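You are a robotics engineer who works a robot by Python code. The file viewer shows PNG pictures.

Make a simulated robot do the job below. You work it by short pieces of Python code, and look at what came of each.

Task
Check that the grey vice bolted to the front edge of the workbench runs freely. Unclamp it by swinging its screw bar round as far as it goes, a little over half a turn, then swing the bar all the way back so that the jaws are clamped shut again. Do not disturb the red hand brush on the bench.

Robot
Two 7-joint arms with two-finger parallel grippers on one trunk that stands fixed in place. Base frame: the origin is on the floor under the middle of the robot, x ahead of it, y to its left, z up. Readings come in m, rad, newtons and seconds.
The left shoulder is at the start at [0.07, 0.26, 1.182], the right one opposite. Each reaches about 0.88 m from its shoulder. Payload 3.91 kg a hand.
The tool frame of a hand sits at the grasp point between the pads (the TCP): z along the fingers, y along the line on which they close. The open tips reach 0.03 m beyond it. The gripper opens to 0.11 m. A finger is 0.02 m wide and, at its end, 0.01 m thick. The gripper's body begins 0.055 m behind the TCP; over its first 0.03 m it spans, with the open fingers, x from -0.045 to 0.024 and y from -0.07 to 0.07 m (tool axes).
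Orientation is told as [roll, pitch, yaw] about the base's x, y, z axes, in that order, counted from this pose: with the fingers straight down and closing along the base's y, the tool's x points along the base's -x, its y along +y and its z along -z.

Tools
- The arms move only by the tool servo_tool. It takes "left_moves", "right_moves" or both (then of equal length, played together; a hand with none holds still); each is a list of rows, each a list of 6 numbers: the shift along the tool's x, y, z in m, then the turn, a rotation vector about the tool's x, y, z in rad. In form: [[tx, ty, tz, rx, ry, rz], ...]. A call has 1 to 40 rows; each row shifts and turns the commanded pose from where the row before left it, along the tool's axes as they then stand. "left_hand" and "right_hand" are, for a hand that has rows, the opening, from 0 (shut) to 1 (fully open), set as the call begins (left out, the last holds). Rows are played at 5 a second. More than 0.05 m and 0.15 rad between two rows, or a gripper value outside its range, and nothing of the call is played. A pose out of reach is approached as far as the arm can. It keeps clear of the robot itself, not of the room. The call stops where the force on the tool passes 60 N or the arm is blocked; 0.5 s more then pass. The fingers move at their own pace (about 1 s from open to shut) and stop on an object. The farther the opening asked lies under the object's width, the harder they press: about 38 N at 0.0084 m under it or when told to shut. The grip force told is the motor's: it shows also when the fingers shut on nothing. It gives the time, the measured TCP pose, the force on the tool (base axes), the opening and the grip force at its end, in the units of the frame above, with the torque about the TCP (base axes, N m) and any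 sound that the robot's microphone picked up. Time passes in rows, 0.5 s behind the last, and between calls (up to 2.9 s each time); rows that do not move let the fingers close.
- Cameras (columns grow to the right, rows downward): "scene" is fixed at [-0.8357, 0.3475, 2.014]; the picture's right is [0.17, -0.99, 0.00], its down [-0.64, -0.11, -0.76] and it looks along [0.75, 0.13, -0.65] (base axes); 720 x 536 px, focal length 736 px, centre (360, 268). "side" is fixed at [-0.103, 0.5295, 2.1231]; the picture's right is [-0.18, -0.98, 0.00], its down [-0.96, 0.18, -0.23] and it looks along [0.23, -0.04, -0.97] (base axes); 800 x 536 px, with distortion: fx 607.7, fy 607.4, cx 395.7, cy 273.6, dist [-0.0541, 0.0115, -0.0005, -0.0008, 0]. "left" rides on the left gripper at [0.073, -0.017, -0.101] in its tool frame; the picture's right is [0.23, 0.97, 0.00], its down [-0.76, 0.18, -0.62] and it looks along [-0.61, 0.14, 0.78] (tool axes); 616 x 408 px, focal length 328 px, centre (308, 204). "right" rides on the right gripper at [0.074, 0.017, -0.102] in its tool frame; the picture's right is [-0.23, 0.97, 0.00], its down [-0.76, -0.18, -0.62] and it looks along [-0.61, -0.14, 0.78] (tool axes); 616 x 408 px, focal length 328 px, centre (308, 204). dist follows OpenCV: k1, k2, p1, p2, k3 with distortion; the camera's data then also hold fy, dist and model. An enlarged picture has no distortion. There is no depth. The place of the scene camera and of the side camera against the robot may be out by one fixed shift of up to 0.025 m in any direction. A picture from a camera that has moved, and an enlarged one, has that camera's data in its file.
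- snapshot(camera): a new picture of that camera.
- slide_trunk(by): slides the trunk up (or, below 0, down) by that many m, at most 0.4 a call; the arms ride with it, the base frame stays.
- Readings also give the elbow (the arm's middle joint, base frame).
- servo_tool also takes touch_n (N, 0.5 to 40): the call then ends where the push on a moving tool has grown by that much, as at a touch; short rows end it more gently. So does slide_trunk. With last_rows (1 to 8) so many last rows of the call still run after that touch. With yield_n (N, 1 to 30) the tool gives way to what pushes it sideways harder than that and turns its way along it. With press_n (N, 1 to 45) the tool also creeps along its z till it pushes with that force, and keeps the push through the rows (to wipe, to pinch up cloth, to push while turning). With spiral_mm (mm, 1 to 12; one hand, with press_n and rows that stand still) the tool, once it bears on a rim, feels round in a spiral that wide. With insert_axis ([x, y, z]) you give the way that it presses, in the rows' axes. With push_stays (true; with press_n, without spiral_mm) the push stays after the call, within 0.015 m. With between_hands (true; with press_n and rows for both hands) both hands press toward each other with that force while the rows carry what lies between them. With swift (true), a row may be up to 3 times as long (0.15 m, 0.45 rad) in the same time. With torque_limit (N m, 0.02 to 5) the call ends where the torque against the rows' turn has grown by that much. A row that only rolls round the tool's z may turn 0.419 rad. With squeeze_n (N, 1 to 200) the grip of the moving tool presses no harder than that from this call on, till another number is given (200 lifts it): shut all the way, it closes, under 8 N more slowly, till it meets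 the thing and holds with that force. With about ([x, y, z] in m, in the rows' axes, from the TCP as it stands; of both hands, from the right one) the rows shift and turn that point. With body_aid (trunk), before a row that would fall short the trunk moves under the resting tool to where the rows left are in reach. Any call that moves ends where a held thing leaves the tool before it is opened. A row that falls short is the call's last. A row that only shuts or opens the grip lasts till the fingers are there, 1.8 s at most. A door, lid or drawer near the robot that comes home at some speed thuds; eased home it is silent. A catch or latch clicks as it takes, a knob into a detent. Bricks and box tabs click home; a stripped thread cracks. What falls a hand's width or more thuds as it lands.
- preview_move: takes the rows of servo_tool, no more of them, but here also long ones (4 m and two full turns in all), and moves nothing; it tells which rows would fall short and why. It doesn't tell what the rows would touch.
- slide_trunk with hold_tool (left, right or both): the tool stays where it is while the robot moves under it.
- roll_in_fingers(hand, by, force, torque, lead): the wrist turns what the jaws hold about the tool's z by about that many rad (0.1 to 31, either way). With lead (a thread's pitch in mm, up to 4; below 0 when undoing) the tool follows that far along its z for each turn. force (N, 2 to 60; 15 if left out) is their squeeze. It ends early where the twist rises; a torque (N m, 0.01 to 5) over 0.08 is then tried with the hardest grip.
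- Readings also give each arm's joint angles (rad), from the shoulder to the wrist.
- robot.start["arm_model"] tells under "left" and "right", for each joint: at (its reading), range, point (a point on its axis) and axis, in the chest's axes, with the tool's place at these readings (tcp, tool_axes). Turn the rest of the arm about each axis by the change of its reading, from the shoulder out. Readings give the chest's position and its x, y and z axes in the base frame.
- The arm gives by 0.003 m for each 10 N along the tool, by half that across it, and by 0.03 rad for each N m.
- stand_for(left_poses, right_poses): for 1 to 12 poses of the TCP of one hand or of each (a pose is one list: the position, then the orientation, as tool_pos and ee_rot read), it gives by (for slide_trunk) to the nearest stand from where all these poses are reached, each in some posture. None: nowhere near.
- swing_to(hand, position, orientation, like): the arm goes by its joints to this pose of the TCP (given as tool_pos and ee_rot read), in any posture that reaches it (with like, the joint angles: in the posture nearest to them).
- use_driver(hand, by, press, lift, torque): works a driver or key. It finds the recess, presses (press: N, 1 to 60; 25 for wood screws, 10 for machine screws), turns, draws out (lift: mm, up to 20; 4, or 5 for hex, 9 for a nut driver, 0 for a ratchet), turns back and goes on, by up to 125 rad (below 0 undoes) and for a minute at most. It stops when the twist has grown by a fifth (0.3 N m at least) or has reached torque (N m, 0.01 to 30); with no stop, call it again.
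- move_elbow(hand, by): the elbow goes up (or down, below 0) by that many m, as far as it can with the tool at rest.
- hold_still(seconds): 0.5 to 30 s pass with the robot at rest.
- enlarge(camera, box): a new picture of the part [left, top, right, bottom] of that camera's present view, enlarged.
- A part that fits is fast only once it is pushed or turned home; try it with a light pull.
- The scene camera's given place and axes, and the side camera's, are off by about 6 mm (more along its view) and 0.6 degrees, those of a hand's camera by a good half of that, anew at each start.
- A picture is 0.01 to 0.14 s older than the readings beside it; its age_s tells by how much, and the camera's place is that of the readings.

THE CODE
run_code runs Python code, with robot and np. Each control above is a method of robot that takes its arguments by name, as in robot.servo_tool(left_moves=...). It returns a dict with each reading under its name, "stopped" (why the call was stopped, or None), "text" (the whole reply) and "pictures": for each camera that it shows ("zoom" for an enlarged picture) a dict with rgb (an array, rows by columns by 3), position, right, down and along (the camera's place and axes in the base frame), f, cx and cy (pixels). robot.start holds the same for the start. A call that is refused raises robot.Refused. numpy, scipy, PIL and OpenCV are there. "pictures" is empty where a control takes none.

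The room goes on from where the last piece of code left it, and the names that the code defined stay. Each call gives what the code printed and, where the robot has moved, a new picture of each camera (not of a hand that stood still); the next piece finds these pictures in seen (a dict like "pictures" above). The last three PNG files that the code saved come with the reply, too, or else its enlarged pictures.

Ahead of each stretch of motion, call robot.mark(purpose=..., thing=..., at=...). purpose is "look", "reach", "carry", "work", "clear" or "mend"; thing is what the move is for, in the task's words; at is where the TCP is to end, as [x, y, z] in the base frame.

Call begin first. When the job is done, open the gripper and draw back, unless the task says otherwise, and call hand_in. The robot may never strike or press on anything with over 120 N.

Request:
begin()

```text
The code runs in /workdir/runs/start0.
time_s: 0.0
left_tool_pos: [0.3086, 0.4282, 1.2792]
left_ee_rot: [-0.001, 0.0, -0.001]
left_force: [0.7, 0.3, -0.2]
left_wrist_torque: [0.02, -0.05, 0.0]
left_opening: 0.1103
left_grasp_force: 0.0
left_joint angles: [0.148, 2.56, 0.265, 2.016, -1.37, 1.052, 2.196]
left_elbow: [0.0519, 0.4616, 1.502]
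right_tool_pos: [0.3831, 0.0476, 1.2217]
right_ee_rot: [0.001, 0.001, 0.001]
right_force: [0.0, 0.1, 0.1]
right_wrist_torque: [-0.01, -0.04, 0.01]
right_opening: 0.1102
right_grasp_force: 0.0
right_joint angles: [2.716, -0.113, -2.042, 1.702, -0.682, 1.037, -2.677]
right_elbow: [0.2373, -0.1895, 1.5133]
trunk travel left (down, up): [-0.692, 0.248]
chest position: [-0.0, -0.0007, 1.1808]
chest axes: [[1.0, -0.0002, -0.0001], [0.0002, 1.0, -0.0002], [0.0001, 0.0002, 1.0]]
at 0 s; pictures: scene, right, left, side
```

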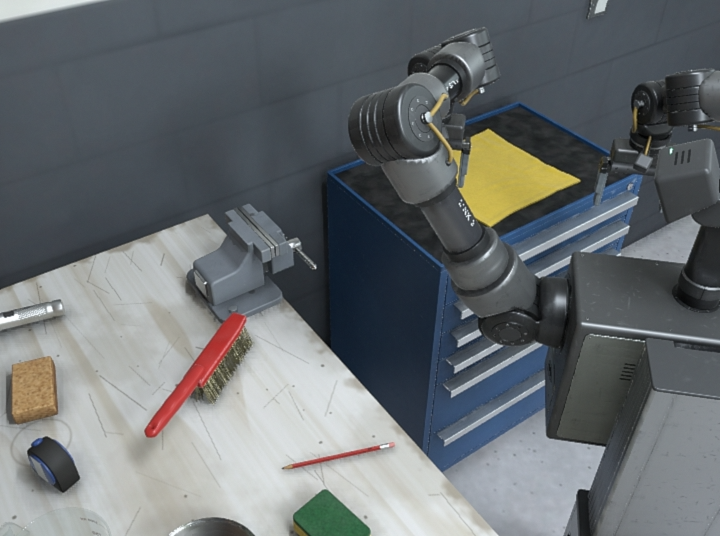

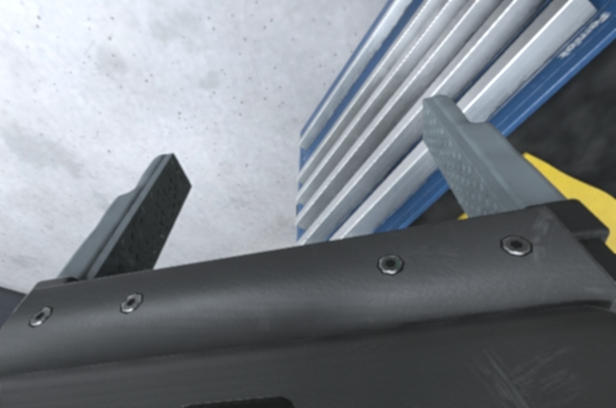

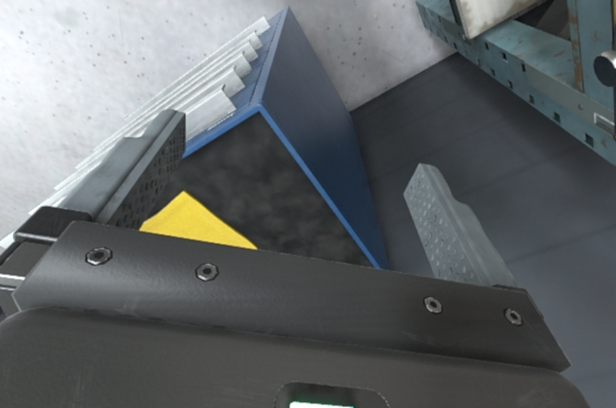

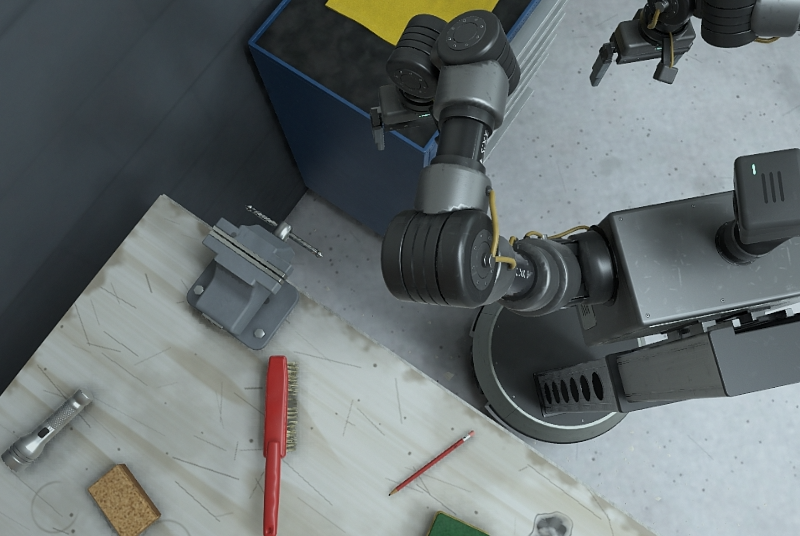

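```python
import numpy as np, json
from PIL import Image
print(robot.start.keys())
print(robot.start['arm_model'])
for k,v in robot.start['pictures'].items():
    print(k,{a:b for a,b in v.items() if a!='rgb'})
z1=robot.enlarge(camera='side',box=[180,180,340,360])
z2=robot.enlarge(camera='scene',box=[180,185,330,335])
for z in (z1,z2):
    print({a:b for a,b in z['pictures']['zoom'].items() if a!='rgb'}, z['pictures']['zoom']['rgb'].shape)
```

```text
dict_keys(['stopped', 'text', 'time_s', 'left_tool_pos', 'left_ee_rot', 'left_force', 'left_wrist_torque', 'left_opening', 'left_grasp_force', 'left_joint angles', 'left_elbow', 'right_tool_pos', 'right_ee_rot', 'right_force', 'right_wrist_torque', 'right_opening', 'right_grasp_force', 'right_joint angles', 'right_elbow', 'trunk travel left (down, up)', 'chest position', 'chest axes', 'pictures', 'arm_model'])
{'left': {'at': [0.1487, 2.56005, 0.26459, 2.0162, -1.37043, 1.05208, 2.19562], 'range': [[-1.15192, 2.96706], [-0.40143, 2.56563], [-2.56563, 2.56563], [0.03491, 2.51327], [-1.46608, 1.46608], [-2.00713, 2.00713], [-3.00197, 3.00197]], 'point': [[0.0699, 0.1875, 0.0001], [0.0699, 0.2599, 0.0001], [0.0558, 0.3223, 0.094], [0.0519, 0.461, 0.3217], [0.2688, 0.3727, 0.3257], [0.3082, 0.4273, 0.2873], [0.3082, 0.4273, 0.2323]], 'axis': [[0.0, -1.0, -0.0002], [0.9889, 0.0, 0.1483], [0.1239, -0.5492, -0.8264], [0.3372, 0.8066, -0.4855], [-0.2902, -0.4015, -0.8687], [-0.8105, 0.5857, 0.0001], [-0.0002, -0.0004, 1.0]], 'slides': [False, False, False, False, False, False, False], 'tcp': [0.3083, 0.4274, 0.0973], 'tool_axes': [[-1.0, 0.0009, -0.0002], [0.0009, 1.0, 0.0004], [0.0002, 0.0004, -1.0]]}, 'right': {'at': [2.71643, -0.11397, -2.04116, 1.70135, -0.6826, 1.03707, -2.67751], 'range': [[-1.15192, 2.96706], [-0.40143, 2.56563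], [-2.56563, 2.56563], [0.03491, 2.51327], [-1.46608, 1.46608], [-2.00713, 2.00713], [-3.00197, 3.00197]], 'point': [[0.0699, -0.188, 0.0], [0.0699, -0.2604, 0.0], [0.1164, -0.2475, 0.1028], [0.2364, -0.19, 0.3339], [0.3236, 0.0175, 0.269], [0.3832, 0.0474, 0.2296], [0.3833, 0.0474, 0.1746]], 'axis': [[0.0, -1.0, -0.0002], [0.911, 0.0001, -0.4124], [0.4097, 0.1135, 0.9051], [-0.8333, 0.4503, 0.3207], [0.4545, 0.2278, 0.8611], [-0.4481, 0.894, 0.0], [0.0004, 0.0002, -1.0]], 'slides': [False, False, False, False, False, False, False], 'tcp': [0.3833, 0.0474, 0.0396], 'tool_axes': [[-1.0, -0.0005, -0.0004], [-0.0005, 1.0, 0.0002], [0.0004, 0.0002, -1.0]]}}
scene {'position': array([-0.8357,  0.3475,  2.014 ]), 'right': array([ 0.1689, -0.9856,  0.    ]), 'down': array([-0.6362, -0.109 , -0.7638]), 'along': array([ 0.7528,  0.129 , -0.6454]), 'f': 736.3, 'cx': 360.0, 'cy': 268.0, 'age_s': 0.019}
right {'position': array([0.3094, 0.0644, 1.3225]), 'right': array([0.226 , 0.9741, 0.001 ]), 'down': array([ 0.7614, -0.1774,  0.6236]), 'along': array([ 0.6076, -0.1402, -0.7818]), 'f': 327.5, 'cx': 308.0, 'cy': 204.0, 'age_s': 0.05}
left {'position': array([0.2347, 0.4116, 1.3803]), 'right': array([-2.260e-01,  9.741e-01, -3.000e-04]), 'down': array([0.7616, 0.1769, 0.6234]), 'along': array([ 0.6073,  0.1407, -0.7819]), 'f': 327.5, 'cx': 308.0, 'cy': 204.0, 'age_s': 0.025}
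side {'position': array([-0.103 ,  0.5295,  2.1231]), 'right': array([-0.1835, -0.983 ,  0.    ]), 'down': array([-0.9564,  0.1785, -0.2313]), 'along': array([ 0.2273, -0.0424, -0.9729]), 'f': 607.7, 'cx': 395.7, 'cy': 273.6, 'fy': 607.4, 'dist': array([-0.0541,  0.0115, -0.0005, -0.0008,  0.    ]), 'model': 'radial', 'age_s': 0.048}
{'position': array([-0.103 ,  0.5295,  2.1231]), 'right': array([-0.1835, -0.983 ,  0.    ]), 'down': array([-0.9564,  0.1785, -0.2313]), 'along': array([ 0.2273, -0.0424, -0.9729]), 'f': 1800.4, 'cx': 804.3, 'cy': 279.3, 'age_s': 0.048} (538, 800, 3)
{'position': array([-0.8357,  0.3475,  2.014 ]), 'right': array([ 0.1689, -0.9856,  0.    ]), 'down': array([-0.6362, -0.109 , -0.7638]), 'along': array([ 0.7528,  0.129 , -0.6454]), 'f': 2631.1, 'cx': 735.2, 'cy': 296.6, 'age_s': 0.019} (536, 720, 3)
at 0 s; pictures: 002_zoom.png, 003_zoom.png
```

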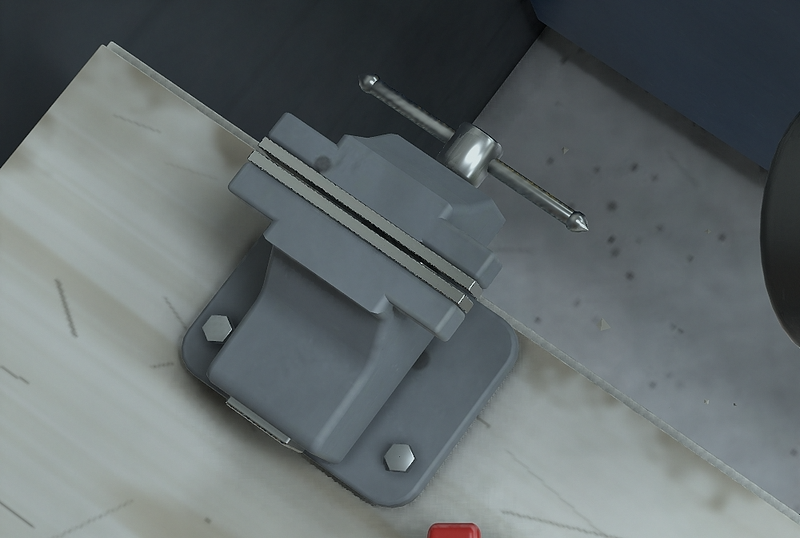

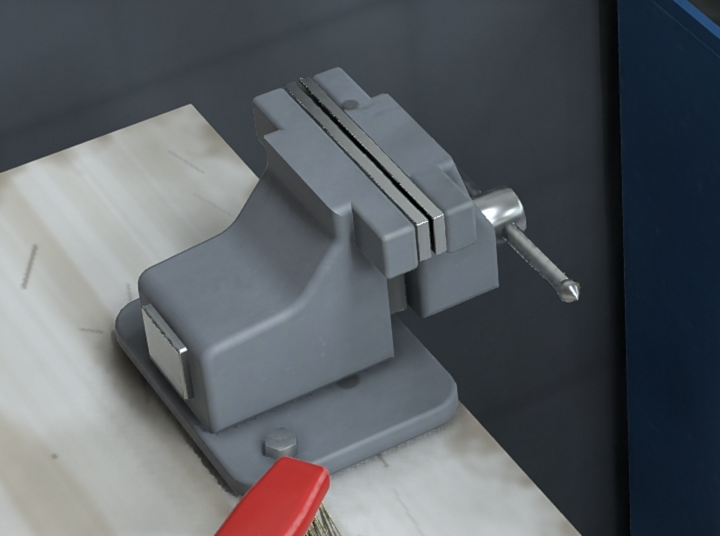

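```python
Z1=z1['pictures']['zoom'];Z2=z2['pictures']['zoom']
def ray(c,u,v):
    d=np.array(c['along'])+np.array(c['right'])*(u-c['cx'])/c['f']+np.array(c['down'])*(v-c['cy'])/c.get('fy',c['f'])
    return np.array(c['position'],float),d/np.linalg.norm(d)
def tri(*obs):
    A=np.zeros((3,3));b=np.zeros(3);rs=[]
    for c,u,v in obs:
        p,d=ray(c,u,v);M=np.eye(3)-np.outer(d,d);A+=M;b+=M@p;rs.append((p,M))
    x=np.linalg.solve(A,b)
    return x,[round(float(np.linalg.norm(M@(x-p))),4) for p,M in rs]
def proj(c,x):
    d=np.array(x)-c['position'];z=d@c['along']
    return np.array([c['cx']+c['f']*(d@c['right'])/z,c['cy']+c.get('fy',c['f'])*(d@c['down'])/z])
def atz(c,u,v,z):
    p,d=ray(c,u,v);return p+d*(z-p[2])/d[2]
np.set_printoptions(precision=4,suppress=True)
pts={'ballnear':((577,222),(569,291)),'corner':((108,43),(191,104)),'bolt':((399,457),(280,440)),'hub':((470,152),(501,213)),'jawR':((466,300),(422,222)),'jawL':((255,150),(291,85)),'brush':((454,528),(302,465))}
for k,(a,b) in pts.items(): print(k,tri((Z1,*a),(Z2,*b)))
z3=robot.enlarge(camera='side',box=[225,190,335,270])
z4=robot.enlarge(camera='scene',box=[225,195,335,285])
z5=robot.enlarge(camera='left',box=[436,0,616,150])
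```

```text
ballnear (array([0.1856, 0.6091, 1.13  ]), [0.0014, 0.0014])
corner (array([0.3599, 0.8769, 1.0921]), [0.0035, 0.0035])
bolt (array([0.0742, 0.7325, 1.1069]), [0.0025, 0.0025])
hub (array([0.2372, 0.6603, 1.1346]), [0.001, 0.001])
jawR (array([0.1309, 0.6665, 1.2112]), [0.0021, 0.0021])
jawL (array([0.233 , 0.765 , 1.2093]), [0.0016, 0.0016])
brush (array([0.0241, 0.7017, 1.142 ]), [0.0028, 0.0028])
at 0 s; pictures: 004_zoom.png, 005_zoom.png, 006_zoom.png
```

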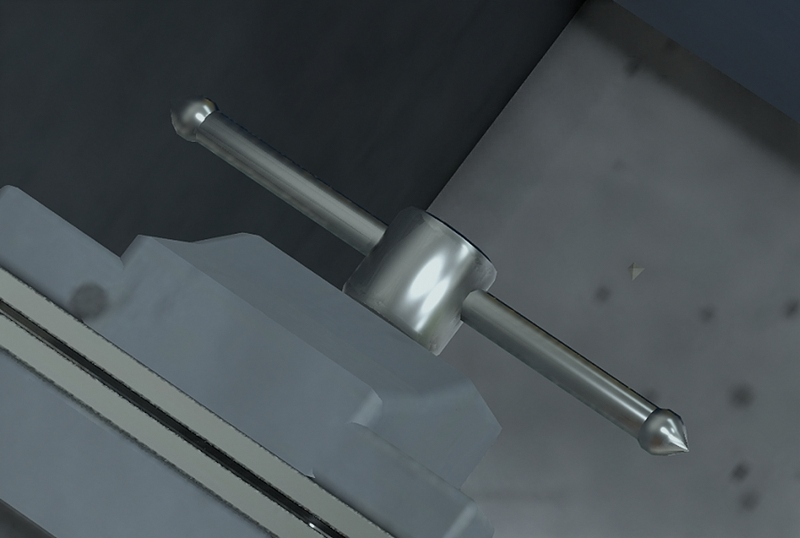

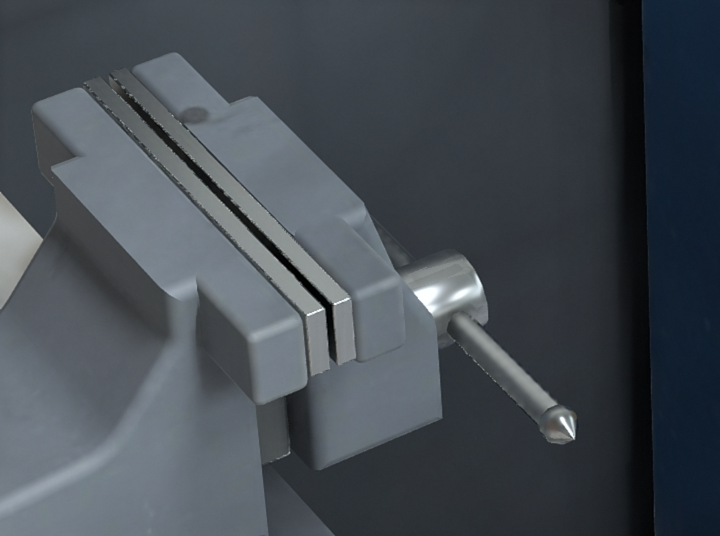

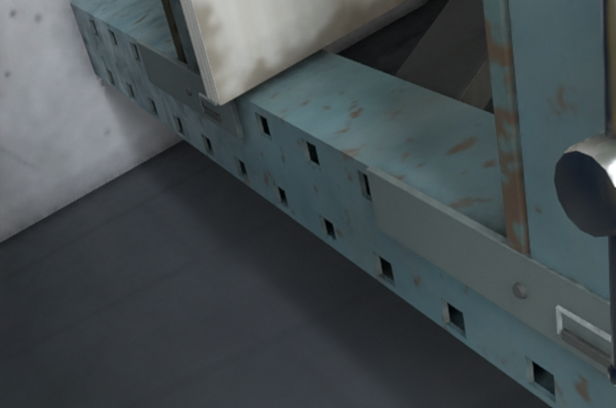

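```python
import cv2
Z3=z3['pictures']['zoom'];Z4=z4['pictures']['zoom'];Z5=z5['pictures']['zoom']
P=robot.start['pictures'];SC=P['scene'];SD=P['side'];L0=P['left']
def und(u,v):
    K=np.array([[SD['f'],0,SD['cx']],[0,SD['fy'],SD['cy']],[0,0,1]])
    return cv2.undistortPoints(np.array([[[u,v]]],float),K,SD['dist'],P=K)[0,0]
print('ball near',tri((Z3,662,432),(Z4,558,424)))
print('tip near',tri((Z3,689,450),(Z4,573,440)))
print('bar at hub',tri((Z3,473,305),(Z4,460,324)))
print('plate fixed R', tri((Z1,461,305),(Z4,316,312)))
print('hub face (left cam+side)',tri((Z3,461,245),(Z5,585,193)))
print('cab corner far',tri((SD,*und(249,42)),(SC,329,172)))
print('cab corner near',tri((SD,*und(427,152)),(SC,444,268)),tri((SD,*und(427,152)),(SC,444,268),(L0,259,106)))
print('cab corner near bottom',atz(L0,289,7,0),atz(SC,428,478,0))
print('wall floor',atz(L0,351,111,0),atz(L0,457,52,0),atz(SD,*und(306,191),0))
for u,v in [(163,194),(300,293),(655,535)]:
    print('edge side',atz(SD,*und(u,v),1.092))
for u,v in [(208,214),(285,299),(497,535)]:
    print('edge scene',atz(SC,u,v,1.092))
for nm,u,v in [('farball',193,119),('nearball',662,432),('hubbackL',343,289),('hubbackR',437,355),('hubfrontL',412,206),('hubfrontR',497,268)]:
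    print(nm,atz(Z3,u,v,1.13))
z6=robot.enlarge(camera='side',box=[340,60,460,170])
z7=robot.enlarge(camera='scene',box=[420,90,520,200])
z8=robot.enlarge(camera='left',box=[536,30,616,150])
```

```text
ball near (array([0.1855, 0.6094, 1.1306]), [0.0015, 0.0015])
tip near (array([0.1799, 0.6034, 1.1296]), [0.0015, 0.0015])
bar at hub (array([0.2271, 0.651 , 1.1321]), [0.0012, 0.0012])
plate fixed R (array([0.129 , 0.6674, 1.212 ]), [0.0002, 0.0002])
hub face (left cam+side) (array([0.2548, 0.6543, 1.1132]), [0.0043, 0.0043])
cab corner far (array([0.7169, 0.6938, 0.9913]), [0.0002, 0.0002])
cab corner near (array([0.4018, 0.3722, 0.9803]), [0.0019, 0.0019]) (array([0.4046, 0.3773, 0.978 ]), [0.0073, 0.0032, 0.0104])
cab corner near bottom [0.4283 0.3851 0.    ] [0.5337 0.3636 0.    ]
wall floor [0.7548 0.7259 0.    ] [0.4292 1.0581 0.    ] [0.7646 0.7068 0.    ]
edge side [0.3613 0.8723 1.092 ]
edge side [0.1343 0.6539 1.092 ]
edge side [-0.3649  0.153   1.092 ]
edge scene [0.3604 0.8801 1.092 ]
edge scene [0.1288 0.6534 1.092 ]
edge scene [-0.2824  0.2536  1.092 ]
farball [0.2909 0.7139 1.13  ]
nearball [0.1861 0.6079 1.13  ]
hubbackL [0.2384 0.6821 1.13  ]
hubbackR [0.2166 0.661  1.13  ]
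hubfrontL [0.2572 0.6617 1.13  ]
hubfrontR [0.2367 0.6427 1.13  ]
at 0 s; pictures: 007_zoom.png, 008_zoom.png, 009_zoom.png
```

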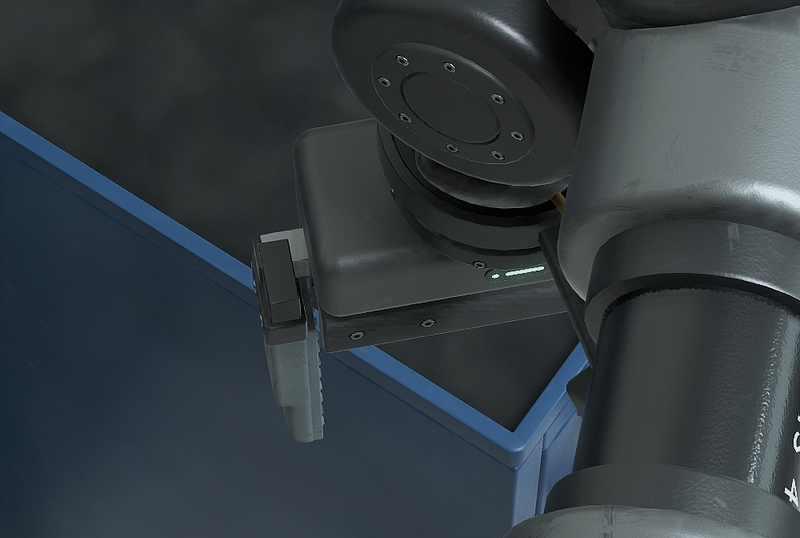

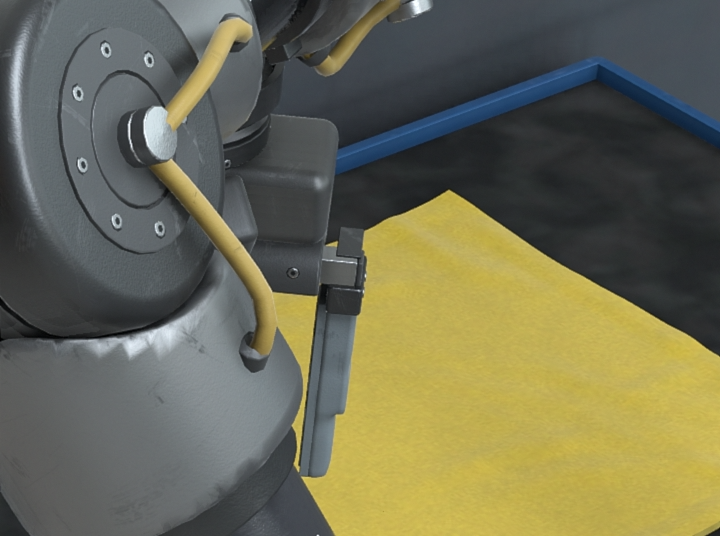

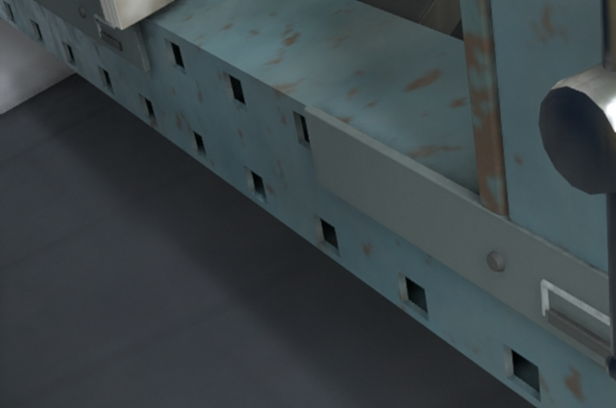

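```python
from scipy.spatial.transform import Rotation as Rot
from scipy.optimize import least_squares
Z6=z6['pictures']['zoom'];Z7=z7['pictures']['zoom'];Z8=z8['pictures']['zoom']
for c,x,uv in [(Z6,[0.3086,0.4882,1.2492],(308,438)),(Z7,[0.3086,0.3682,1.2492],(314,471))]:
    p,d=ray(c,*uv);x=np.array(x);e=(p+d*((x-p)@d))-x
    print(proj(c,x),uv,'seen minus true',e)
AM=robot.start['arm_model']['left']
q0=np.array(AM['at']);LIM=np.array(AM['range']);PT=np.array(AM['point']);AX=np.array(AM['axis']);AX/=np.linalg.norm(AX,axis=1)[:,None]
T0=np.array(AM['tcp']);R0m=np.array(AM['tool_axes']).T
def fk(q,chest=np.array([0,-0.0007,1.1808]),allp=False):
    R=np.eye(3);t=np.zeros(3);ps=[]
    for i in range(7):
        ps.append(R@PT[i]+t+chest)
        Ri=Rot.from_rotvec(AX[i]*(q[i]-q0[i])).as_matrix()
        t=t+R@(PT[i]-Ri@PT[i]);R=R@Ri
    if allp:return R@T0+t+chest,R@R0m,np.array(ps)
    return R@T0+t+chest,R@R0m
RB=np.diag([-1.,1,-1])
def R_of(e):return Rot.from_euler('xyz',e).as_matrix()@RB
def e_of(R):return Rot.from_matrix(R@RB.T).as_euler('xyz')
def ik(p,R,qi,chest=np.array([0,-0.0007,1.1808]),w=1e-3):
    def f(q):
        a,b=fk(q,chest);return np.r_[a-p,0.2*Rot.from_matrix(b@R.T).as_rotvec(),w*(q-qi)]
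    s=least_squares(f,np.clip(qi,LIM[:,0]+1e-4,LIM[:,1]-1e-4),bounds=(LIM[:,0],LIM[:,1]))
    return s.x,np.linalg.norm(s.fun[:6])
a=np.radians(44.6)
ex=np.array([np.cos(a),np.sin(a),0]);n=np.array([np.sin(a),-np.cos(a),0]);up=np.array([0,0,1.])
H=np.array([0.238,0.661,1.132])
def pose(th,r=0.05,back=0.02,s=1,H_=None):
    h=H if H_ is None else H_
    u=ex*np.cos(th)+up*np.sin(th)
    z=-n;x=s*u;y=np.cross(z,x)
    return h+r*u+back*n,np.c_[x,y,z]
rng=np.random.default_rng(0)
for s in (1,-1):
    p,R=pose(0,s=s);sol=[]
    for k in range(40):
        q,e=ik(p,R,rng.uniform(LIM[:,0],LIM[:,1]) if k else q0)
        if e<1e-3: sol.append(q)
    sol.sort(key=lambda q:fk(q,allp=True)[2][3][2])
    print('s',s)
    for q in sol: print(q.round(2),fk(q,allp=True)[2][3].round(3))
```

```text
[270.0792 421.5586] (308, 438) seen minus true [-0.0068 -0.0111 -0.0025]
[280.8321 481.1969] (314, 471) seen minus true [ 0.0029 -0.012   0.0042]
s 1
[0.85 0.25 0.54 1.78 1.47 0.33 0.52] [0.361 0.367 0.963]
[0.99 0.06 0.83 1.83 1.08 0.46 0.43] [0.396 0.306 0.992]
[1.04 0.02 0.92 1.85 0.96 0.49 0.4 ] [0.406 0.29  1.006]
[ 1.07 -0.    0.96  1.85  0.9   0.51  0.38] [0.41  0.284 1.014]
[ 1.11 -0.04  1.04  1.86  0.79  0.53  0.35] [0.417 0.273 1.027]
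[ 1.34 -0.13  1.39  1.89  0.33  0.58  0.21] [0.44  0.241 1.098]
[ 1.45 -0.14  1.57  1.89  0.1   0.59  0.14] [0.446 0.237 1.137]
[ 1.46 -0.14  1.57  1.89  0.09  0.59  0.14] [0.446 0.237 1.137]
[ 1.56 -0.13  1.73  1.89 -0.11  0.59  0.07] [0.449 0.24  1.172]
[ 1.65 -0.11  1.88  1.89 -0.3   0.59  0.01] [0.449 0.248 1.203]
[ 1.78 -0.05  2.08  1.88 -0.57  0.56 -0.07] [0.444 0.268 1.245]
[ 1.87  0.02  2.24  1.86 -0.79  0.53 -0.13] [0.436 0.291 1.276]
[ 1.98  0.13  2.44  1.83 -1.07  0.46 -0.21] [0.421 0.329 1.307]
[ 2.04  0.22  2.57  1.81 -1.25  0.41 -0.26] [0.409 0.357 1.322]
s -1
[ 0.85  0.25  0.54  1.78  1.47  0.33 -2.62] [0.361 0.367 0.962]
[ 0.85  0.25  0.54  1.78  1.47  0.33 -2.62] [0.361 0.367 0.962]
[ 0.94  0.12  0.74  1.82  1.21  0.43 -2.68] [0.386 0.324 0.98 ]
[ 0.96  0.1   0.77  1.83  1.16  0.44 -2.69] [0.39  0.317 0.984]
[ 1.23 -0.1   1.22  1.88  0.55  0.56 -2.86] [0.431 0.252 1.063]
[ 1.26 -0.11  1.28  1.88  0.48  0.57 -2.88] [0.434 0.248 1.074]
[ 1.88  0.03  2.25  1.86 -0.81  0.52  3.  ] [0.436 0.293 1.278]
[ 1.88  0.03  2.25  1.86 -0.81  0.52  3.  ] [0.436 0.293 1.278]
[ 1.88  0.03  2.25  1.86 -0.81  0.52  3.  ] [0.436 0.293 1.278]
[ 1.88  0.03  2.25  1.86 -0.81  0.52  3.  ] [0.436 0.293 1.278]
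[ 1.88  0.03  2.25  1.86 -0.81  0.52  3.  ] [0.436 0.293 1.278]
[ 1.88  0.03  2.25  1.86 -0.81  0.52  3.  ] [0.435 0.293 1.278]
[ 1.88  0.03  2.25  1.86 -0.81  0.52  3.  ] [0.435 0.293 1.278]
[ 1.89  0.03  2.26  1.86 -0.82  0.52  3.  ] [0.435 0.295 1.28 ]
[ 1.97  0.13  2.43  1.84 -1.06  0.47  2.93] [0.422 0.327 1.306]
[ 2.04  0.22  2.57  1.81 -1.24  0.41  2.89] [0.409 0.357 1.322]
at 0 s; pictures: none, as the robot has not moved
```

```python
H=np.array([0.243,0.673,1.125])
import time
t=time.time()
def margin(q):return np.minimum(q-LIM[:,0],LIM[:,1]-q)
LIMs=LIM.copy()
LIM[6]=[-9,9]
for dz in (-0.2,-0.1,0,0.08,0.16,0.24):
    ch=np.array([0,-0.0007,1.1808+dz])
    print('dz',dz)
    for th in (0,1.7,3.5):
        p,R=pose(th,s=1);sol=[]
        for k in range(14):
            qi=rng.uniform(LIMs[:,0],LIMs[:,1]) if k>3 else np.array([-0.3*k,2.5,0.3*k,2,-0.5,1.3,1])
            q,e=ik(p,R,qi,ch)
            if e<1e-3: sol.append(q)
        for br in (0,1):
            ss=[q for q in sol if (q[1]>1.57)==br]
            if not ss: continue
            ss.sort(key=lambda q:fk(q,ch,allp=True)[2][3][2])
            for q in (ss[0],ss[-1]):
                q=q.copy();q[6]=(q[6]-th+np.pi)%(2*np.pi)-np.pi+th
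                print('  th',th,'br',br,q.round(2),fk(q,ch,allp=True)[2][3].round(3))
LIM=LIMs.copy()
print(time.time()-t)
```

```text
dz -0.2
  th 0 br 0 [1.33 0.29 0.48 1.67 1.24 0.44 0.15] [0.425 0.381 0.923]
  th 0 br 0 [ 2.27  0.05  2.2   1.69 -1.13  0.48 -0.72] [0.369 0.302 1.21 ]
  th 1.7 br 0 [1.44 0.19 0.49 1.85 1.05 0.45 1.56] [0.439 0.346 0.96 ]
  th 1.7 br 0 [ 2.43 -0.06  2.19  1.84 -1.15  0.43  0.93] [0.331 0.262 1.257]
  th 3.5 br 0 [1.18 0.33 0.3  2.1  1.37 0.34 3.34] [0.409 0.391 0.872]
  th 3.5 br 0 [ 1.83 -0.26  1.44  2.14 -0.13  0.44  3.15] [0.43 0.19 1.08]
dz -0.1
  th 0 br 0 [1.07 0.3  0.5  1.74 1.38 0.36 0.33] [0.397 0.384 0.934]
  th 0 br 0 [ 1.64 -0.11  1.53  1.85 -0.03  0.61 -0.1 ] [0.448 0.249 1.11 ]
  th 1.7 br 0 [1.1  0.37 0.32 1.96 1.47 0.32 1.76] [0.394 0.405 0.948]
  th 1.7 br 0 [ 1.86 -0.2   1.64  2.03 -0.27  0.5   1.41] [0.432 0.214 1.186]
  th 3.5 br 0 [0.89 0.29 0.37 2.18 1.47 0.32 3.54] [0.368 0.38  0.879]
  th 3.5 br 0 [ 2.28  0.07  2.5   2.19 -1.2   0.35  3.33] [0.372 0.306 1.307]
dz 0
  th 0 br 0 [0.86 0.26 0.56 1.72 1.47 0.32 0.57] [0.361 0.373 0.965]
  th 0 br 0 [ 2.01  0.24  2.57  1.76 -1.25  0.41 -0.28] [0.41  0.366 1.312]
  th 1.7 br 0 [0.92 0.16 0.59 2.02 1.27 0.36 1.94] [0.381 0.338 0.978]
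  th 1.7 br 0 [ 2.02 -0.03  2.25  2.05 -0.83  0.43  1.56] [0.42  0.272 1.326]
  th 3.5 br 0 [0.68 0.16 0.52 2.16 1.47 0.32 3.83] [0.323 0.336 0.909]
  th 3.5 br 0 [ 1.08 -0.21  1.18  2.18  0.61  0.4   3.76] [0.407 0.209 1.013]
dz 0.08
  th 0 br 0 [ 1.66  0.05  2.25  1.75 -0.67  0.59  0.03] [0.447 0.302 1.275]
  th 0 br 0 [ 1.8   0.22  2.56  1.7  -1.11  0.48 -0.12] [0.432 0.359 1.318]
  th 1.7 br 0 [ 1.03 -0.12  1.11  2.02  0.74  0.46  2.07] [0.402 0.24  1.077]
  th 1.7 br 0 [ 1.22 -0.19  1.39  2.03  0.39  0.49  1.99] [0.426 0.217 1.137]
  th 3.5 br 0 [0.55 0.06 0.62 2.05 1.47 0.32 4.11] [0.288 0.301 0.953]
  th 3.5 br 0 [ 0.96 -0.24  1.29  2.09  0.64  0.44  4.  ] [0.381 0.197 1.052]
dz 0.16
  th 0 br 0 [0.68 0.15 0.76 1.48 1.47 0.35 1.05] [0.32  0.335 1.066]
  th 0 br 0 [ 0.96 -0.06  1.31  1.61  0.78  0.63  0.78] [0.384 0.267 1.128]
  th 1.7 br 0 [0.61 0.1  0.67 1.86 1.47 0.32 2.45] [0.303 0.315 1.047]
  th 1.7 br 0 [ 1.28 -0.19  1.76  1.95  0.1   0.55  2.12] [0.43  0.216 1.229]
  th 3.5 br 0 [ 0.47 -0.01  0.72  1.88  1.47  0.32  4.41] [0.262 0.274 1.014]
  th 3.5 br 0 [ 1.56  0.06  2.57  1.94 -0.78  0.48  3.87] [0.446 0.298 1.31 ]
dz 0.24
  th 0 br 0 [0.65 0.13 0.86 1.24 1.47 0.4  1.34] [0.313 0.331 1.138]
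  th 0 br 0 [ 1.33  0.13  2.43  1.43 -0.72  0.74  0.18] [0.427 0.327 1.31 ]
  th 1.7 br 0 [ 0.76 -0.13  1.18  1.75  0.97  0.51  2.59] [0.34  0.238 1.154]
  th 1.7 br 0 [ 1.08 -0.19  1.7   1.8   0.32  0.62  2.36] [0.4   0.218 1.239]
  th 3.5 br 0 [ 0.44 -0.06  0.84  1.64  1.45  0.34  4.71] [0.25  0.26  1.087]
  th 3.5 br 0 [ 1.35  0.04  2.57  1.75 -0.7   0.59  3.94] [0.433 0.29  1.314]
8.861992835998535
at 0 s; pictures: none, as the robot has not moved
```

```python
for dz in (0.16,0.2):
    ch=np.array([0,-0.0007,1.1808+dz])
    for r,th0,s in ((0.05,0,-1),(0.05,np.pi,1)):
        p,R=pose(th0,r=r,back=0.10,s=s);p=p+up*0.04
        for qi in ([1.0,-0.1,1.4,1.7,0.6,0.7,-2.4],[1.3,-0.1,1.9,1.7,0.0,0.7,-2.7],[1.5,0,2.3,1.7,-0.5,0.7,-2.9]):
            q,e=ik(p,R,np.array(qi),ch)
            print('dz',dz,'th0',round(th0,2),'q',q.round(2),round(e,4),'elbow',fk(q,ch,True)[2][3].round(3))
            pa=fk(q0,ch)[0];dev=0;o=[]
            for t in np.linspace(0,1,9):
                pp,RR,ps=fk(q0+(q-q0)*t,ch,True)
                d=p-pa;tt=np.clip((pp-pa)@d/(d@d),0,1);dev=max(dev,np.linalg.norm(pp-pa-tt*d))
                o.append((t,pp.round(2),ps[3].round(2),ps[5].round(2)))
            print('   dev',round(dev,3))
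            if qi[0]==1.3:
                for x in o:print('     ',*x)
```

```text
dz 0.16 th0 0 q [ 1.11 -0.2   1.35  1.64  0.67  0.81 -2.48] 0.0 elbow [0.411 0.212 1.181]
   dev 0.29
dz 0.16 th0 0 q [ 1.36 -0.22  1.83  1.67 -0.    0.87 -2.78] 0.0 elbow [0.436 0.207 1.256]
   dev 0.322
      0.0 [0.31 0.43 1.44] [0.05 0.46 1.66] [0.31 0.43 1.63]
      0.125 [0.34 0.39 1.48] [0.03 0.55 1.58] [0.27 0.47 1.65]
      0.25 [0.32 0.38 1.57] [0.04 0.62 1.47] [0.22 0.52 1.65]
      0.375 [0.25 0.41 1.64] [0.08 0.64 1.36] [0.17 0.59 1.63]
      0.5 [0.16 0.5  1.66] [0.17 0.62 1.26] [0.15 0.66 1.56]
      0.625 [0.1  0.61 1.59] [0.26 0.56 1.2 ] [0.17 0.71 1.45]
      0.75 [0.11 0.7  1.46] [0.35 0.46 1.19] [0.24 0.71 1.32]
      0.875 [0.21 0.72 1.3 ] [0.42 0.34 1.21] [0.36 0.64 1.22]
      1.0 [0.35 0.64 1.16] [0.44 0.21 1.26] [0.48 0.5  1.16]
dz 0.16 th0 0 q [ 1.52 -0.13  2.17  1.66 -0.49  0.84 -3.  ] 0.0 elbow [0.447 0.234 1.306]
   dev 0.352
dz 0.16 th0 3.14 q [ 0.96 -0.4   1.24  2.01  0.72  0.66 -2.53] 0.0 elbow [0.371 0.138 1.143]
   dev 0.227
dz 0.16 th0 3.14 q [ 1.4  -0.4   1.94  2.03 -0.03  0.7  -2.7 ] 0.0 elbow [0.422 0.138 1.268]
   dev 0.294
      0.0 [0.31 0.43 1.44] [0.05 0.46 1.66] [0.31 0.43 1.63]
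      0.125 [0.33 0.39 1.47] [0.03 0.56 1.57] [0.27 0.46 1.64]
      0.25 [0.31 0.37 1.55] [0.04 0.62 1.45] [0.22 0.51 1.64]
      0.375 [0.24 0.39 1.62] [0.1  0.64 1.33] [0.17 0.56 1.61]
      0.5 [0.15 0.46 1.63] [0.19 0.61 1.24] [0.14 0.62 1.53]
      0.625 [0.08 0.56 1.57] [0.29 0.53 1.19] [0.16 0.66 1.42]
      0.75 [0.09 0.64 1.44] [0.38 0.41 1.18] [0.22 0.65 1.31]
      0.875 [0.17 0.65 1.29] [0.43 0.28 1.21] [0.32 0.57 1.22]
      1.0 [0.28 0.57 1.16] [0.42 0.14 1.27] [0.41 0.43 1.16]
dz 0.16 th0 3.14 q [ 1.63 -0.25  2.36  2.02 -0.53  0.68 -2.81] 0.0 elbow [0.443 0.186 1.34 ]
   dev 0.342
dz 0.2 th0 0 q [ 1.09 -0.19  1.42  1.57  0.66  0.85 -2.38] 0.0 elbow [0.406 0.216 1.21 ]
   dev 0.304
dz 0.2 th0 0 q [ 1.31 -0.19  1.88  1.61 -0.01  0.9  -2.71] 0.0 elbow [0.432 0.215 1.276]
   dev 0.331
      0.0 [0.31 0.43 1.48] [0.05 0.46 1.7 ] [0.31 0.43 1.67]
      0.125 [0.34 0.39 1.53] [0.03 0.55 1.62] [0.27 0.47 1.69]
      0.25 [0.32 0.38 1.61] [0.04 0.61 1.51] [0.22 0.52 1.7 ]
      0.375 [0.25 0.42 1.69] [0.08 0.64 1.4 ] [0.17 0.59 1.67]
      0.5 [0.15 0.51 1.7 ] [0.16 0.62 1.3 ] [0.14 0.67 1.6 ]
      0.625 [0.09 0.63 1.63] [0.25 0.56 1.24] [0.16 0.73 1.48]
      0.75 [0.11 0.72 1.48] [0.34 0.47 1.22] [0.24 0.73 1.34]
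      0.875 [0.21 0.73 1.31] [0.41 0.35 1.23] [0.36 0.65 1.23]
      1.0 [0.35 0.64 1.17] [0.43 0.22 1.28] [0.48 0.5  1.16]
dz 0.2 th0 0 q [ 1.47 -0.1   2.24  1.58 -0.55  0.86 -2.97] 0.0 elbow [0.445 0.246 1.323]
   dev 0.361
dz 0.2 th0 3.14 q [ 0.93 -0.4   1.32  1.94  0.73  0.68 -2.41] 0.0 elbow [0.364 0.139 1.173]
   dev 0.241
dz 0.2 th0 3.14 q [ 1.33 -0.39  1.97  1.96 -0.    0.73 -2.61] 0.0 elbow [0.418 0.143 1.283]
   dev 0.299
      0.0 [0.31 0.43 1.48] [0.05 0.46 1.7 ] [0.31 0.43 1.67]
      0.125 [0.34 0.39 1.51] [0.03 0.56 1.61] [0.27 0.46 1.68]
      0.25 [0.32 0.37 1.59] [0.04 0.62 1.49] [0.22 0.51 1.68]
      0.375 [0.24 0.4  1.66] [0.1  0.64 1.38] [0.17 0.57 1.65]
      0.5 [0.15 0.48 1.68] [0.18 0.61 1.28] [0.14 0.63 1.57]
      0.625 [0.08 0.58 1.6 ] [0.28 0.53 1.22] [0.16 0.67 1.46]
      0.75 [0.09 0.66 1.46] [0.37 0.42 1.21] [0.22 0.66 1.33]
      0.875 [0.17 0.66 1.3 ] [0.42 0.28 1.23] [0.32 0.58 1.23]
      1.0 [0.28 0.57 1.16] [0.42 0.14 1.28] [0.41 0.43 1.16]
dz 0.2 th0 3.14 q [ 1.55 -0.22  2.41  1.95 -0.54  0.71 -2.75] 0.0 elbow [0.443 0.195 1.352]
   dev 0.348
at 0 s; pictures: none, as the robot has not moved
```

```python
from scipy.optimize import minimize
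dz=0.23;ch=np.array([0,-0.0007,1.1808+dz])
pa=fk(q0,ch)[0]
def boxd(p,lo,hi):
    l=np.array([(p-H)@ex,(p-H)@n,p[2]]);return np.linalg.norm(np.maximum(0,np.maximum(np.array(lo)-l,l-np.array(hi))))
def clear(q,ch=ch):
    p,R,ps=fk(q,ch,True)
    sph=[(ps[3],0.075),((ps[3]+ps[1])/2,0.055),((ps[3]+ps[4])/2,0.05),(ps[4],0.06),(ps[5],0.06),(p-0.08*R[:,2],0.075),(p+R@[0.073,-0.017,-0.101],0.03),(p+R@[0,0.05,0.02],0.02),(p+R@[0,-0.05,0.02],0.02)]
    o={}
    o['vice']=min(boxd(c,[-0.085,-0.25,1.0],[0.085,0.015,1.215])-r for c,r in sph)
    o['cab']=min(boxd(c,[-0.09,0.31,0],[0.4,1.0,0.99])-r for c,r in sph)
    o['wall']=min(1.04-c@ex-r for c,r in sph)
    rh=[np.array([0.383,0.108,ch[2]+z]) for z in (0.01,0.06,0.12)]
    o['rhand']=min(np.linalg.norm(c-x)-r-0.015 for c,r in sph for x in rh)
    return o
def path(q,qa=q0,N=17):
    pa=fk(qa,ch)[0];p=fk(q,ch)[0];d=p-pa;dev=0;cl={};L=0;pl=pa
    for t in np.linspace(0,1,N):
        qq=qa+(q-qa)*t;pp=fk(qq,ch)[0];L+=np.linalg.norm(pp-pl);pl=pp
        tt=np.clip((pp-pa)@d/(d@d),0,1);dev=max(dev,np.linalg.norm(pp-pa-tt*d))
        for k,v in clear(qq).items():cl[k]=min(cl.get(k,9),v)
    return dev,cl,L
pg,Rg=pose(0,s=-1)
qg,e=ik(pg,Rg,np.array([0.95,-0.1,1.5,1.5,0.5,0.8,-2.3]),ch);print(qg,e,clear(qg))
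pdes=H+0.0*ex+0.10*n+0.05*up
def cost(q):
    p,R=fk(q,ch);dev,cl,L=path(q,N=11)
    return 30*np.sum((p-pdes)**2)+np.sum(Rot.from_matrix(R@Rg.T).as_rotvec()**2)+0.05*np.sum((q-qg)**2)+2000*max(0,dev-0.18)**2+2000*sum(max(0,0.05-v)**2 for v in cl.values())
t=time.time()
s=minimize(cost,np.array([0.9,-0.25,1.3,1.8,0.7,0.7,-2.3]),bounds=list(zip(LIM[:,0]+0.1,LIM[:,1]-0.1)),method='L-BFGS-B',options=dict(maxiter=60))
qv=s.x;pv,Rv,ps=fk(qv,ch,True)
print(time.time()-t,qv,path(qv,N=41));print('p',pv,[(pv-H)@v for v in (ex,n,up)],'rot',Rot.from_matrix(Rg.T@Rv).as_rotvec(),'elbow',ps[3])
for t in np.linspace(0,1,9):
    pp,RR,ps=fk(q0+(qv-q0)*t,ch,True);print(t,pp.round(2),RR[:,2].round(2),ps[3].round(2))
p_,R_=np.array(robot.start['left_tool_pos']),R_of(robot.start['left_ee_rot'])
pp,RR=pose(0,back=0.08,s=-1)
print(robot.preview_move(left_moves=[list(R_.T@(pp-p_))+list(Rot.from_matrix(R_.T@RR).as_rotvec())])['text'])
print(robot.stand_for(left_poses=[list(pose(th,s=-1)[0])+list(e_of(pose(th,s=-1)[1])) for th in np.linspace(0,3.6,8)]))
```

```text
[ 0.9876 -0.0568  1.5768  1.4778  0.5538  0.7561 -2.297 ] 4.971783827404016e-07 {'vice': np.float64(-0.02), 'cab': np.float64(0.10795323748051211), 'wall': np.float64(0.26942892945612446), 'rhand': np.float64(0.17768252219610275)}
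4.872739315032959 [-0.6103 -0.2375  0.5498  2.2126  0.6887  0.469  -1.9035] (np.float64(0.1896763929815376), {'vice': np.float64(-0.005092044045544307), 'cab': np.float64(0.1922026839204531), 'wall': np.float64(0.3483006258319625), 'rhand': np.float64(0.1940053337057458)}, np.float64(0.6412887139936935))
p [0.151  0.5412 1.1689] [np.float64(-0.15804729670972117), np.float64(0.02926002347652434), np.float64(0.043901149698911235)] rot [-0.7265 -0.9649  0.0793] elbow [-0.1214  0.1859  1.0912]
0.0 [0.31 0.43 1.51] [ 0.  0. -1.] [0.05 0.46 1.73]
0.125 [0.36 0.41 1.43] [ 0.05 -0.37 -0.93] [0.09 0.56 1.65]
0.25 [0.39 0.37 1.39] [ 0.11 -0.72 -0.68] [0.1  0.62 1.53]
0.375 [0.41 0.34 1.37] [ 0.21 -0.94 -0.29] [0.1  0.64 1.4 ]
0.5 [0.42 0.35 1.37] [ 0.36 -0.92  0.18] [0.07 0.61 1.27]
0.625 [0.41 0.4  1.36] [ 0.52 -0.64  0.57] [0.02 0.54 1.16]
0.75 [0.37 0.47 1.32] [ 0.61 -0.16  0.78] [-0.04  0.44  1.1 ]
0.875 [0.28 0.53 1.25] [0.55 0.38 0.74] [-0.09  0.32  1.07]
1.0 [0.15 0.54 1.17] [0.3  0.79 0.53] [-0.12  0.19  1.09]
left hand would fall short: row 1 (row 1: joint 2, 5 at its end (1 is at the shoulder); short by 0.248 m and 1.571 rad; another posture of the arm reaches the last pose; with body_aid the robot looks for a place from which the rows are in reach)
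{'stopped': None, 'text': 'by: 0.0', 'by': 0.0, 'pictures': {}}
at 0 s; pictures: scene, side
```

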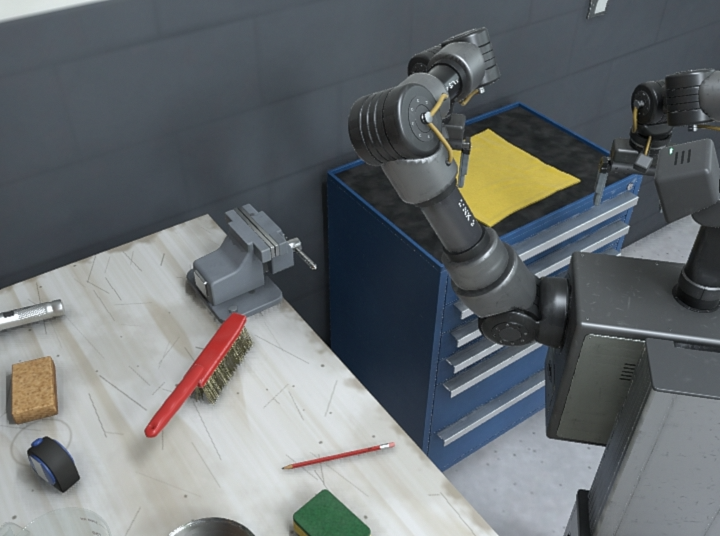

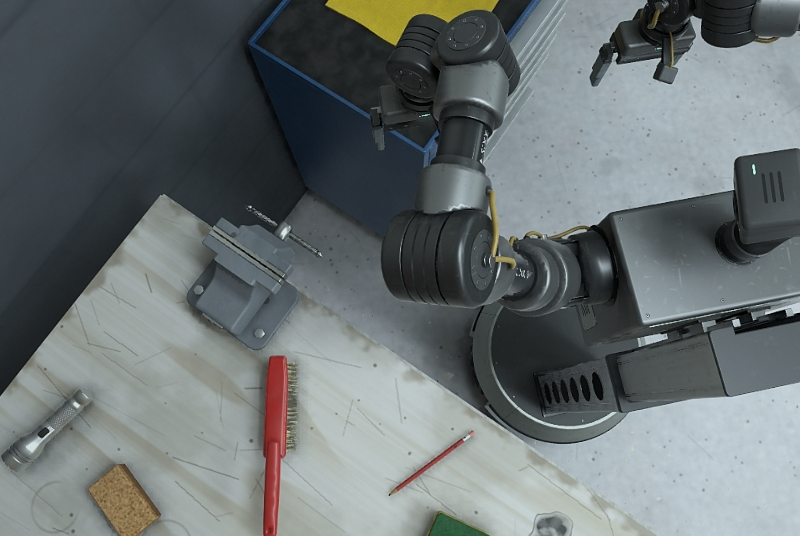

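```python
_clear=clear
def clear(q,ch=ch):
    o=_clear(q,ch);p,R,ps=fk(q,ch,True)
    sph=[(ps[3],0.075),(ps[4],0.06),(ps[5],0.06),(p-0.08*R[:,2],0.075)]
    o['bench']=min(boxd(c,[-1.5,-0.9,0],[0.23,-0.065,1.10])-r for c,r in sph)
    return {k:float(v) for k,v in o.items()}
def obj(q):
    p,R=fk(q,ch)
    return 30*np.sum((p-pdes)**2)+np.sum(Rot.from_matrix(R@Rg.T).as_rotvec()**2)+0.1*np.sum((q-qg)**2)
cons=[dict(type='ineq',fun=lambda q:(lambda r:np.r_[0.185-r[0],np.array(list(r[1].values()))-0.045])(path(q,N=17)))]
lo=LIM[:,0]+0.12;hi=LIM[:,1]-0.12;lo[0]=0.3
res=[]
for qi in ([0.9,-0.25,1.0,1.8,0.9,0.7,-2.3],[0.7,0,0.7,1.8,1.2,0.4,-2.0],[0.9,-0.1,1.0,1.8,0.3,0.3,-2.3]):
    s=minimize(obj,np.array(qi),bounds=list(zip(lo,hi)),constraints=cons,method='SLSQP',options=dict(maxiter=60))
    qv=s.x;pv,Rv,ps=fk(qv,ch,True);res.append(qv)
    print(s.fun,qv,path(qv,N=41));print('p',pv,np.array([(pv-H)@v for v in (ex,n,up)]),'rot',Rot.from_matrix(Rg.T@Rv).as_rotvec(),'elbow',ps[3])
for t in np.linspace(0,1,9):
    pp,RR,ps=fk(q0+(qv-q0)*t,ch,True);print(t,pp.round(2),RR[:,2].round(2),ps[3].round(2))
```

```text
7.55166108304414 [1.4414 0.0203 0.1237 2.3933 1.3461 1.1065 2.1621] (np.float64(0.18505957762917263), {'vice': 0.04015137925308905, 'cab': 0.25641917502803874, 'wall': 0.3680826076109203, 'rhand': 0.08777981224571033, 'bench': 0.17607033714146286}, np.float64(0.5826982367141329))
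p [0.1648 0.4321 1.4908] [-0.2249  0.1166  0.3658] rot [0.65   0.1829 0.4466] elbow [0.449  0.2706 1.3926]
5.215292908082486 [ 1.4592 -0.0084  0.5189  1.7995  1.3461  1.2786 -2.8783] (np.float64(0.18500000414182546), {'vice': 0.04014170578203681, 'cab': 0.2581678886802868, 'wall': 0.31640740449712296, 'rhand': 0.0880095657522054, 'bench': 0.1758842160890653}, np.float64(0.6201178656546056))
p [0.2601 0.4945 1.5452] [-0.1132  0.1391  0.4202] rot [ 0.1602  0.6127 -0.0571] elbow [0.4491 0.2713 1.3955]
5.2152863029635 [ 1.4591 -0.0084  0.5186  1.7998  1.3461  1.2783 -2.8785] (np.float64(0.18500006929799515), {'vice': 0.04014127727377813, 'cab': 0.2581657078171522, 'wall': 0.3164945327824115, 'rhand': 0.08801127559881536, 'bench': 0.175884021597212}, np.float64(0.6200695359810056))
p [0.2601 0.4944 1.5452] [-0.1132  0.1391  0.4202] rot [ 0.1604  0.6126 -0.0574] elbow [0.4491 0.2713 1.3955]
0.0 [0.31 0.43 1.51] [ 0.  0. -1.] [0.05 0.46 1.73]
0.125 [0.34 0.39 1.53] [ 0.26 -0.45 -0.86] [0.02 0.55 1.65]
0.25 [0.34 0.37 1.6 ] [ 0.33 -0.81 -0.49] [0.03 0.61 1.55]
0.375 [0.3  0.37 1.67] [ 0.16 -0.98 -0.06] [0.08 0.64 1.44]
0.5 [0.23 0.41 1.71] [-0.18 -0.95  0.26] [0.16 0.62 1.36]
0.625 [0.17 0.47 1.69] [-0.56 -0.74  0.38] [0.26 0.58 1.32]
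0.75 [0.16 0.52 1.64] [-0.85 -0.43  0.29] [0.35 0.49 1.31]
0.875 [0.2  0.53 1.58] [-0.99 -0.11  0.08] [0.42 0.39 1.34]
1.0 [0.26 0.49 1.55] [-0.97  0.18 -0.17] [0.45 0.27 1.4 ]
at 0 s; pictures: none, as the robot has not moved
```

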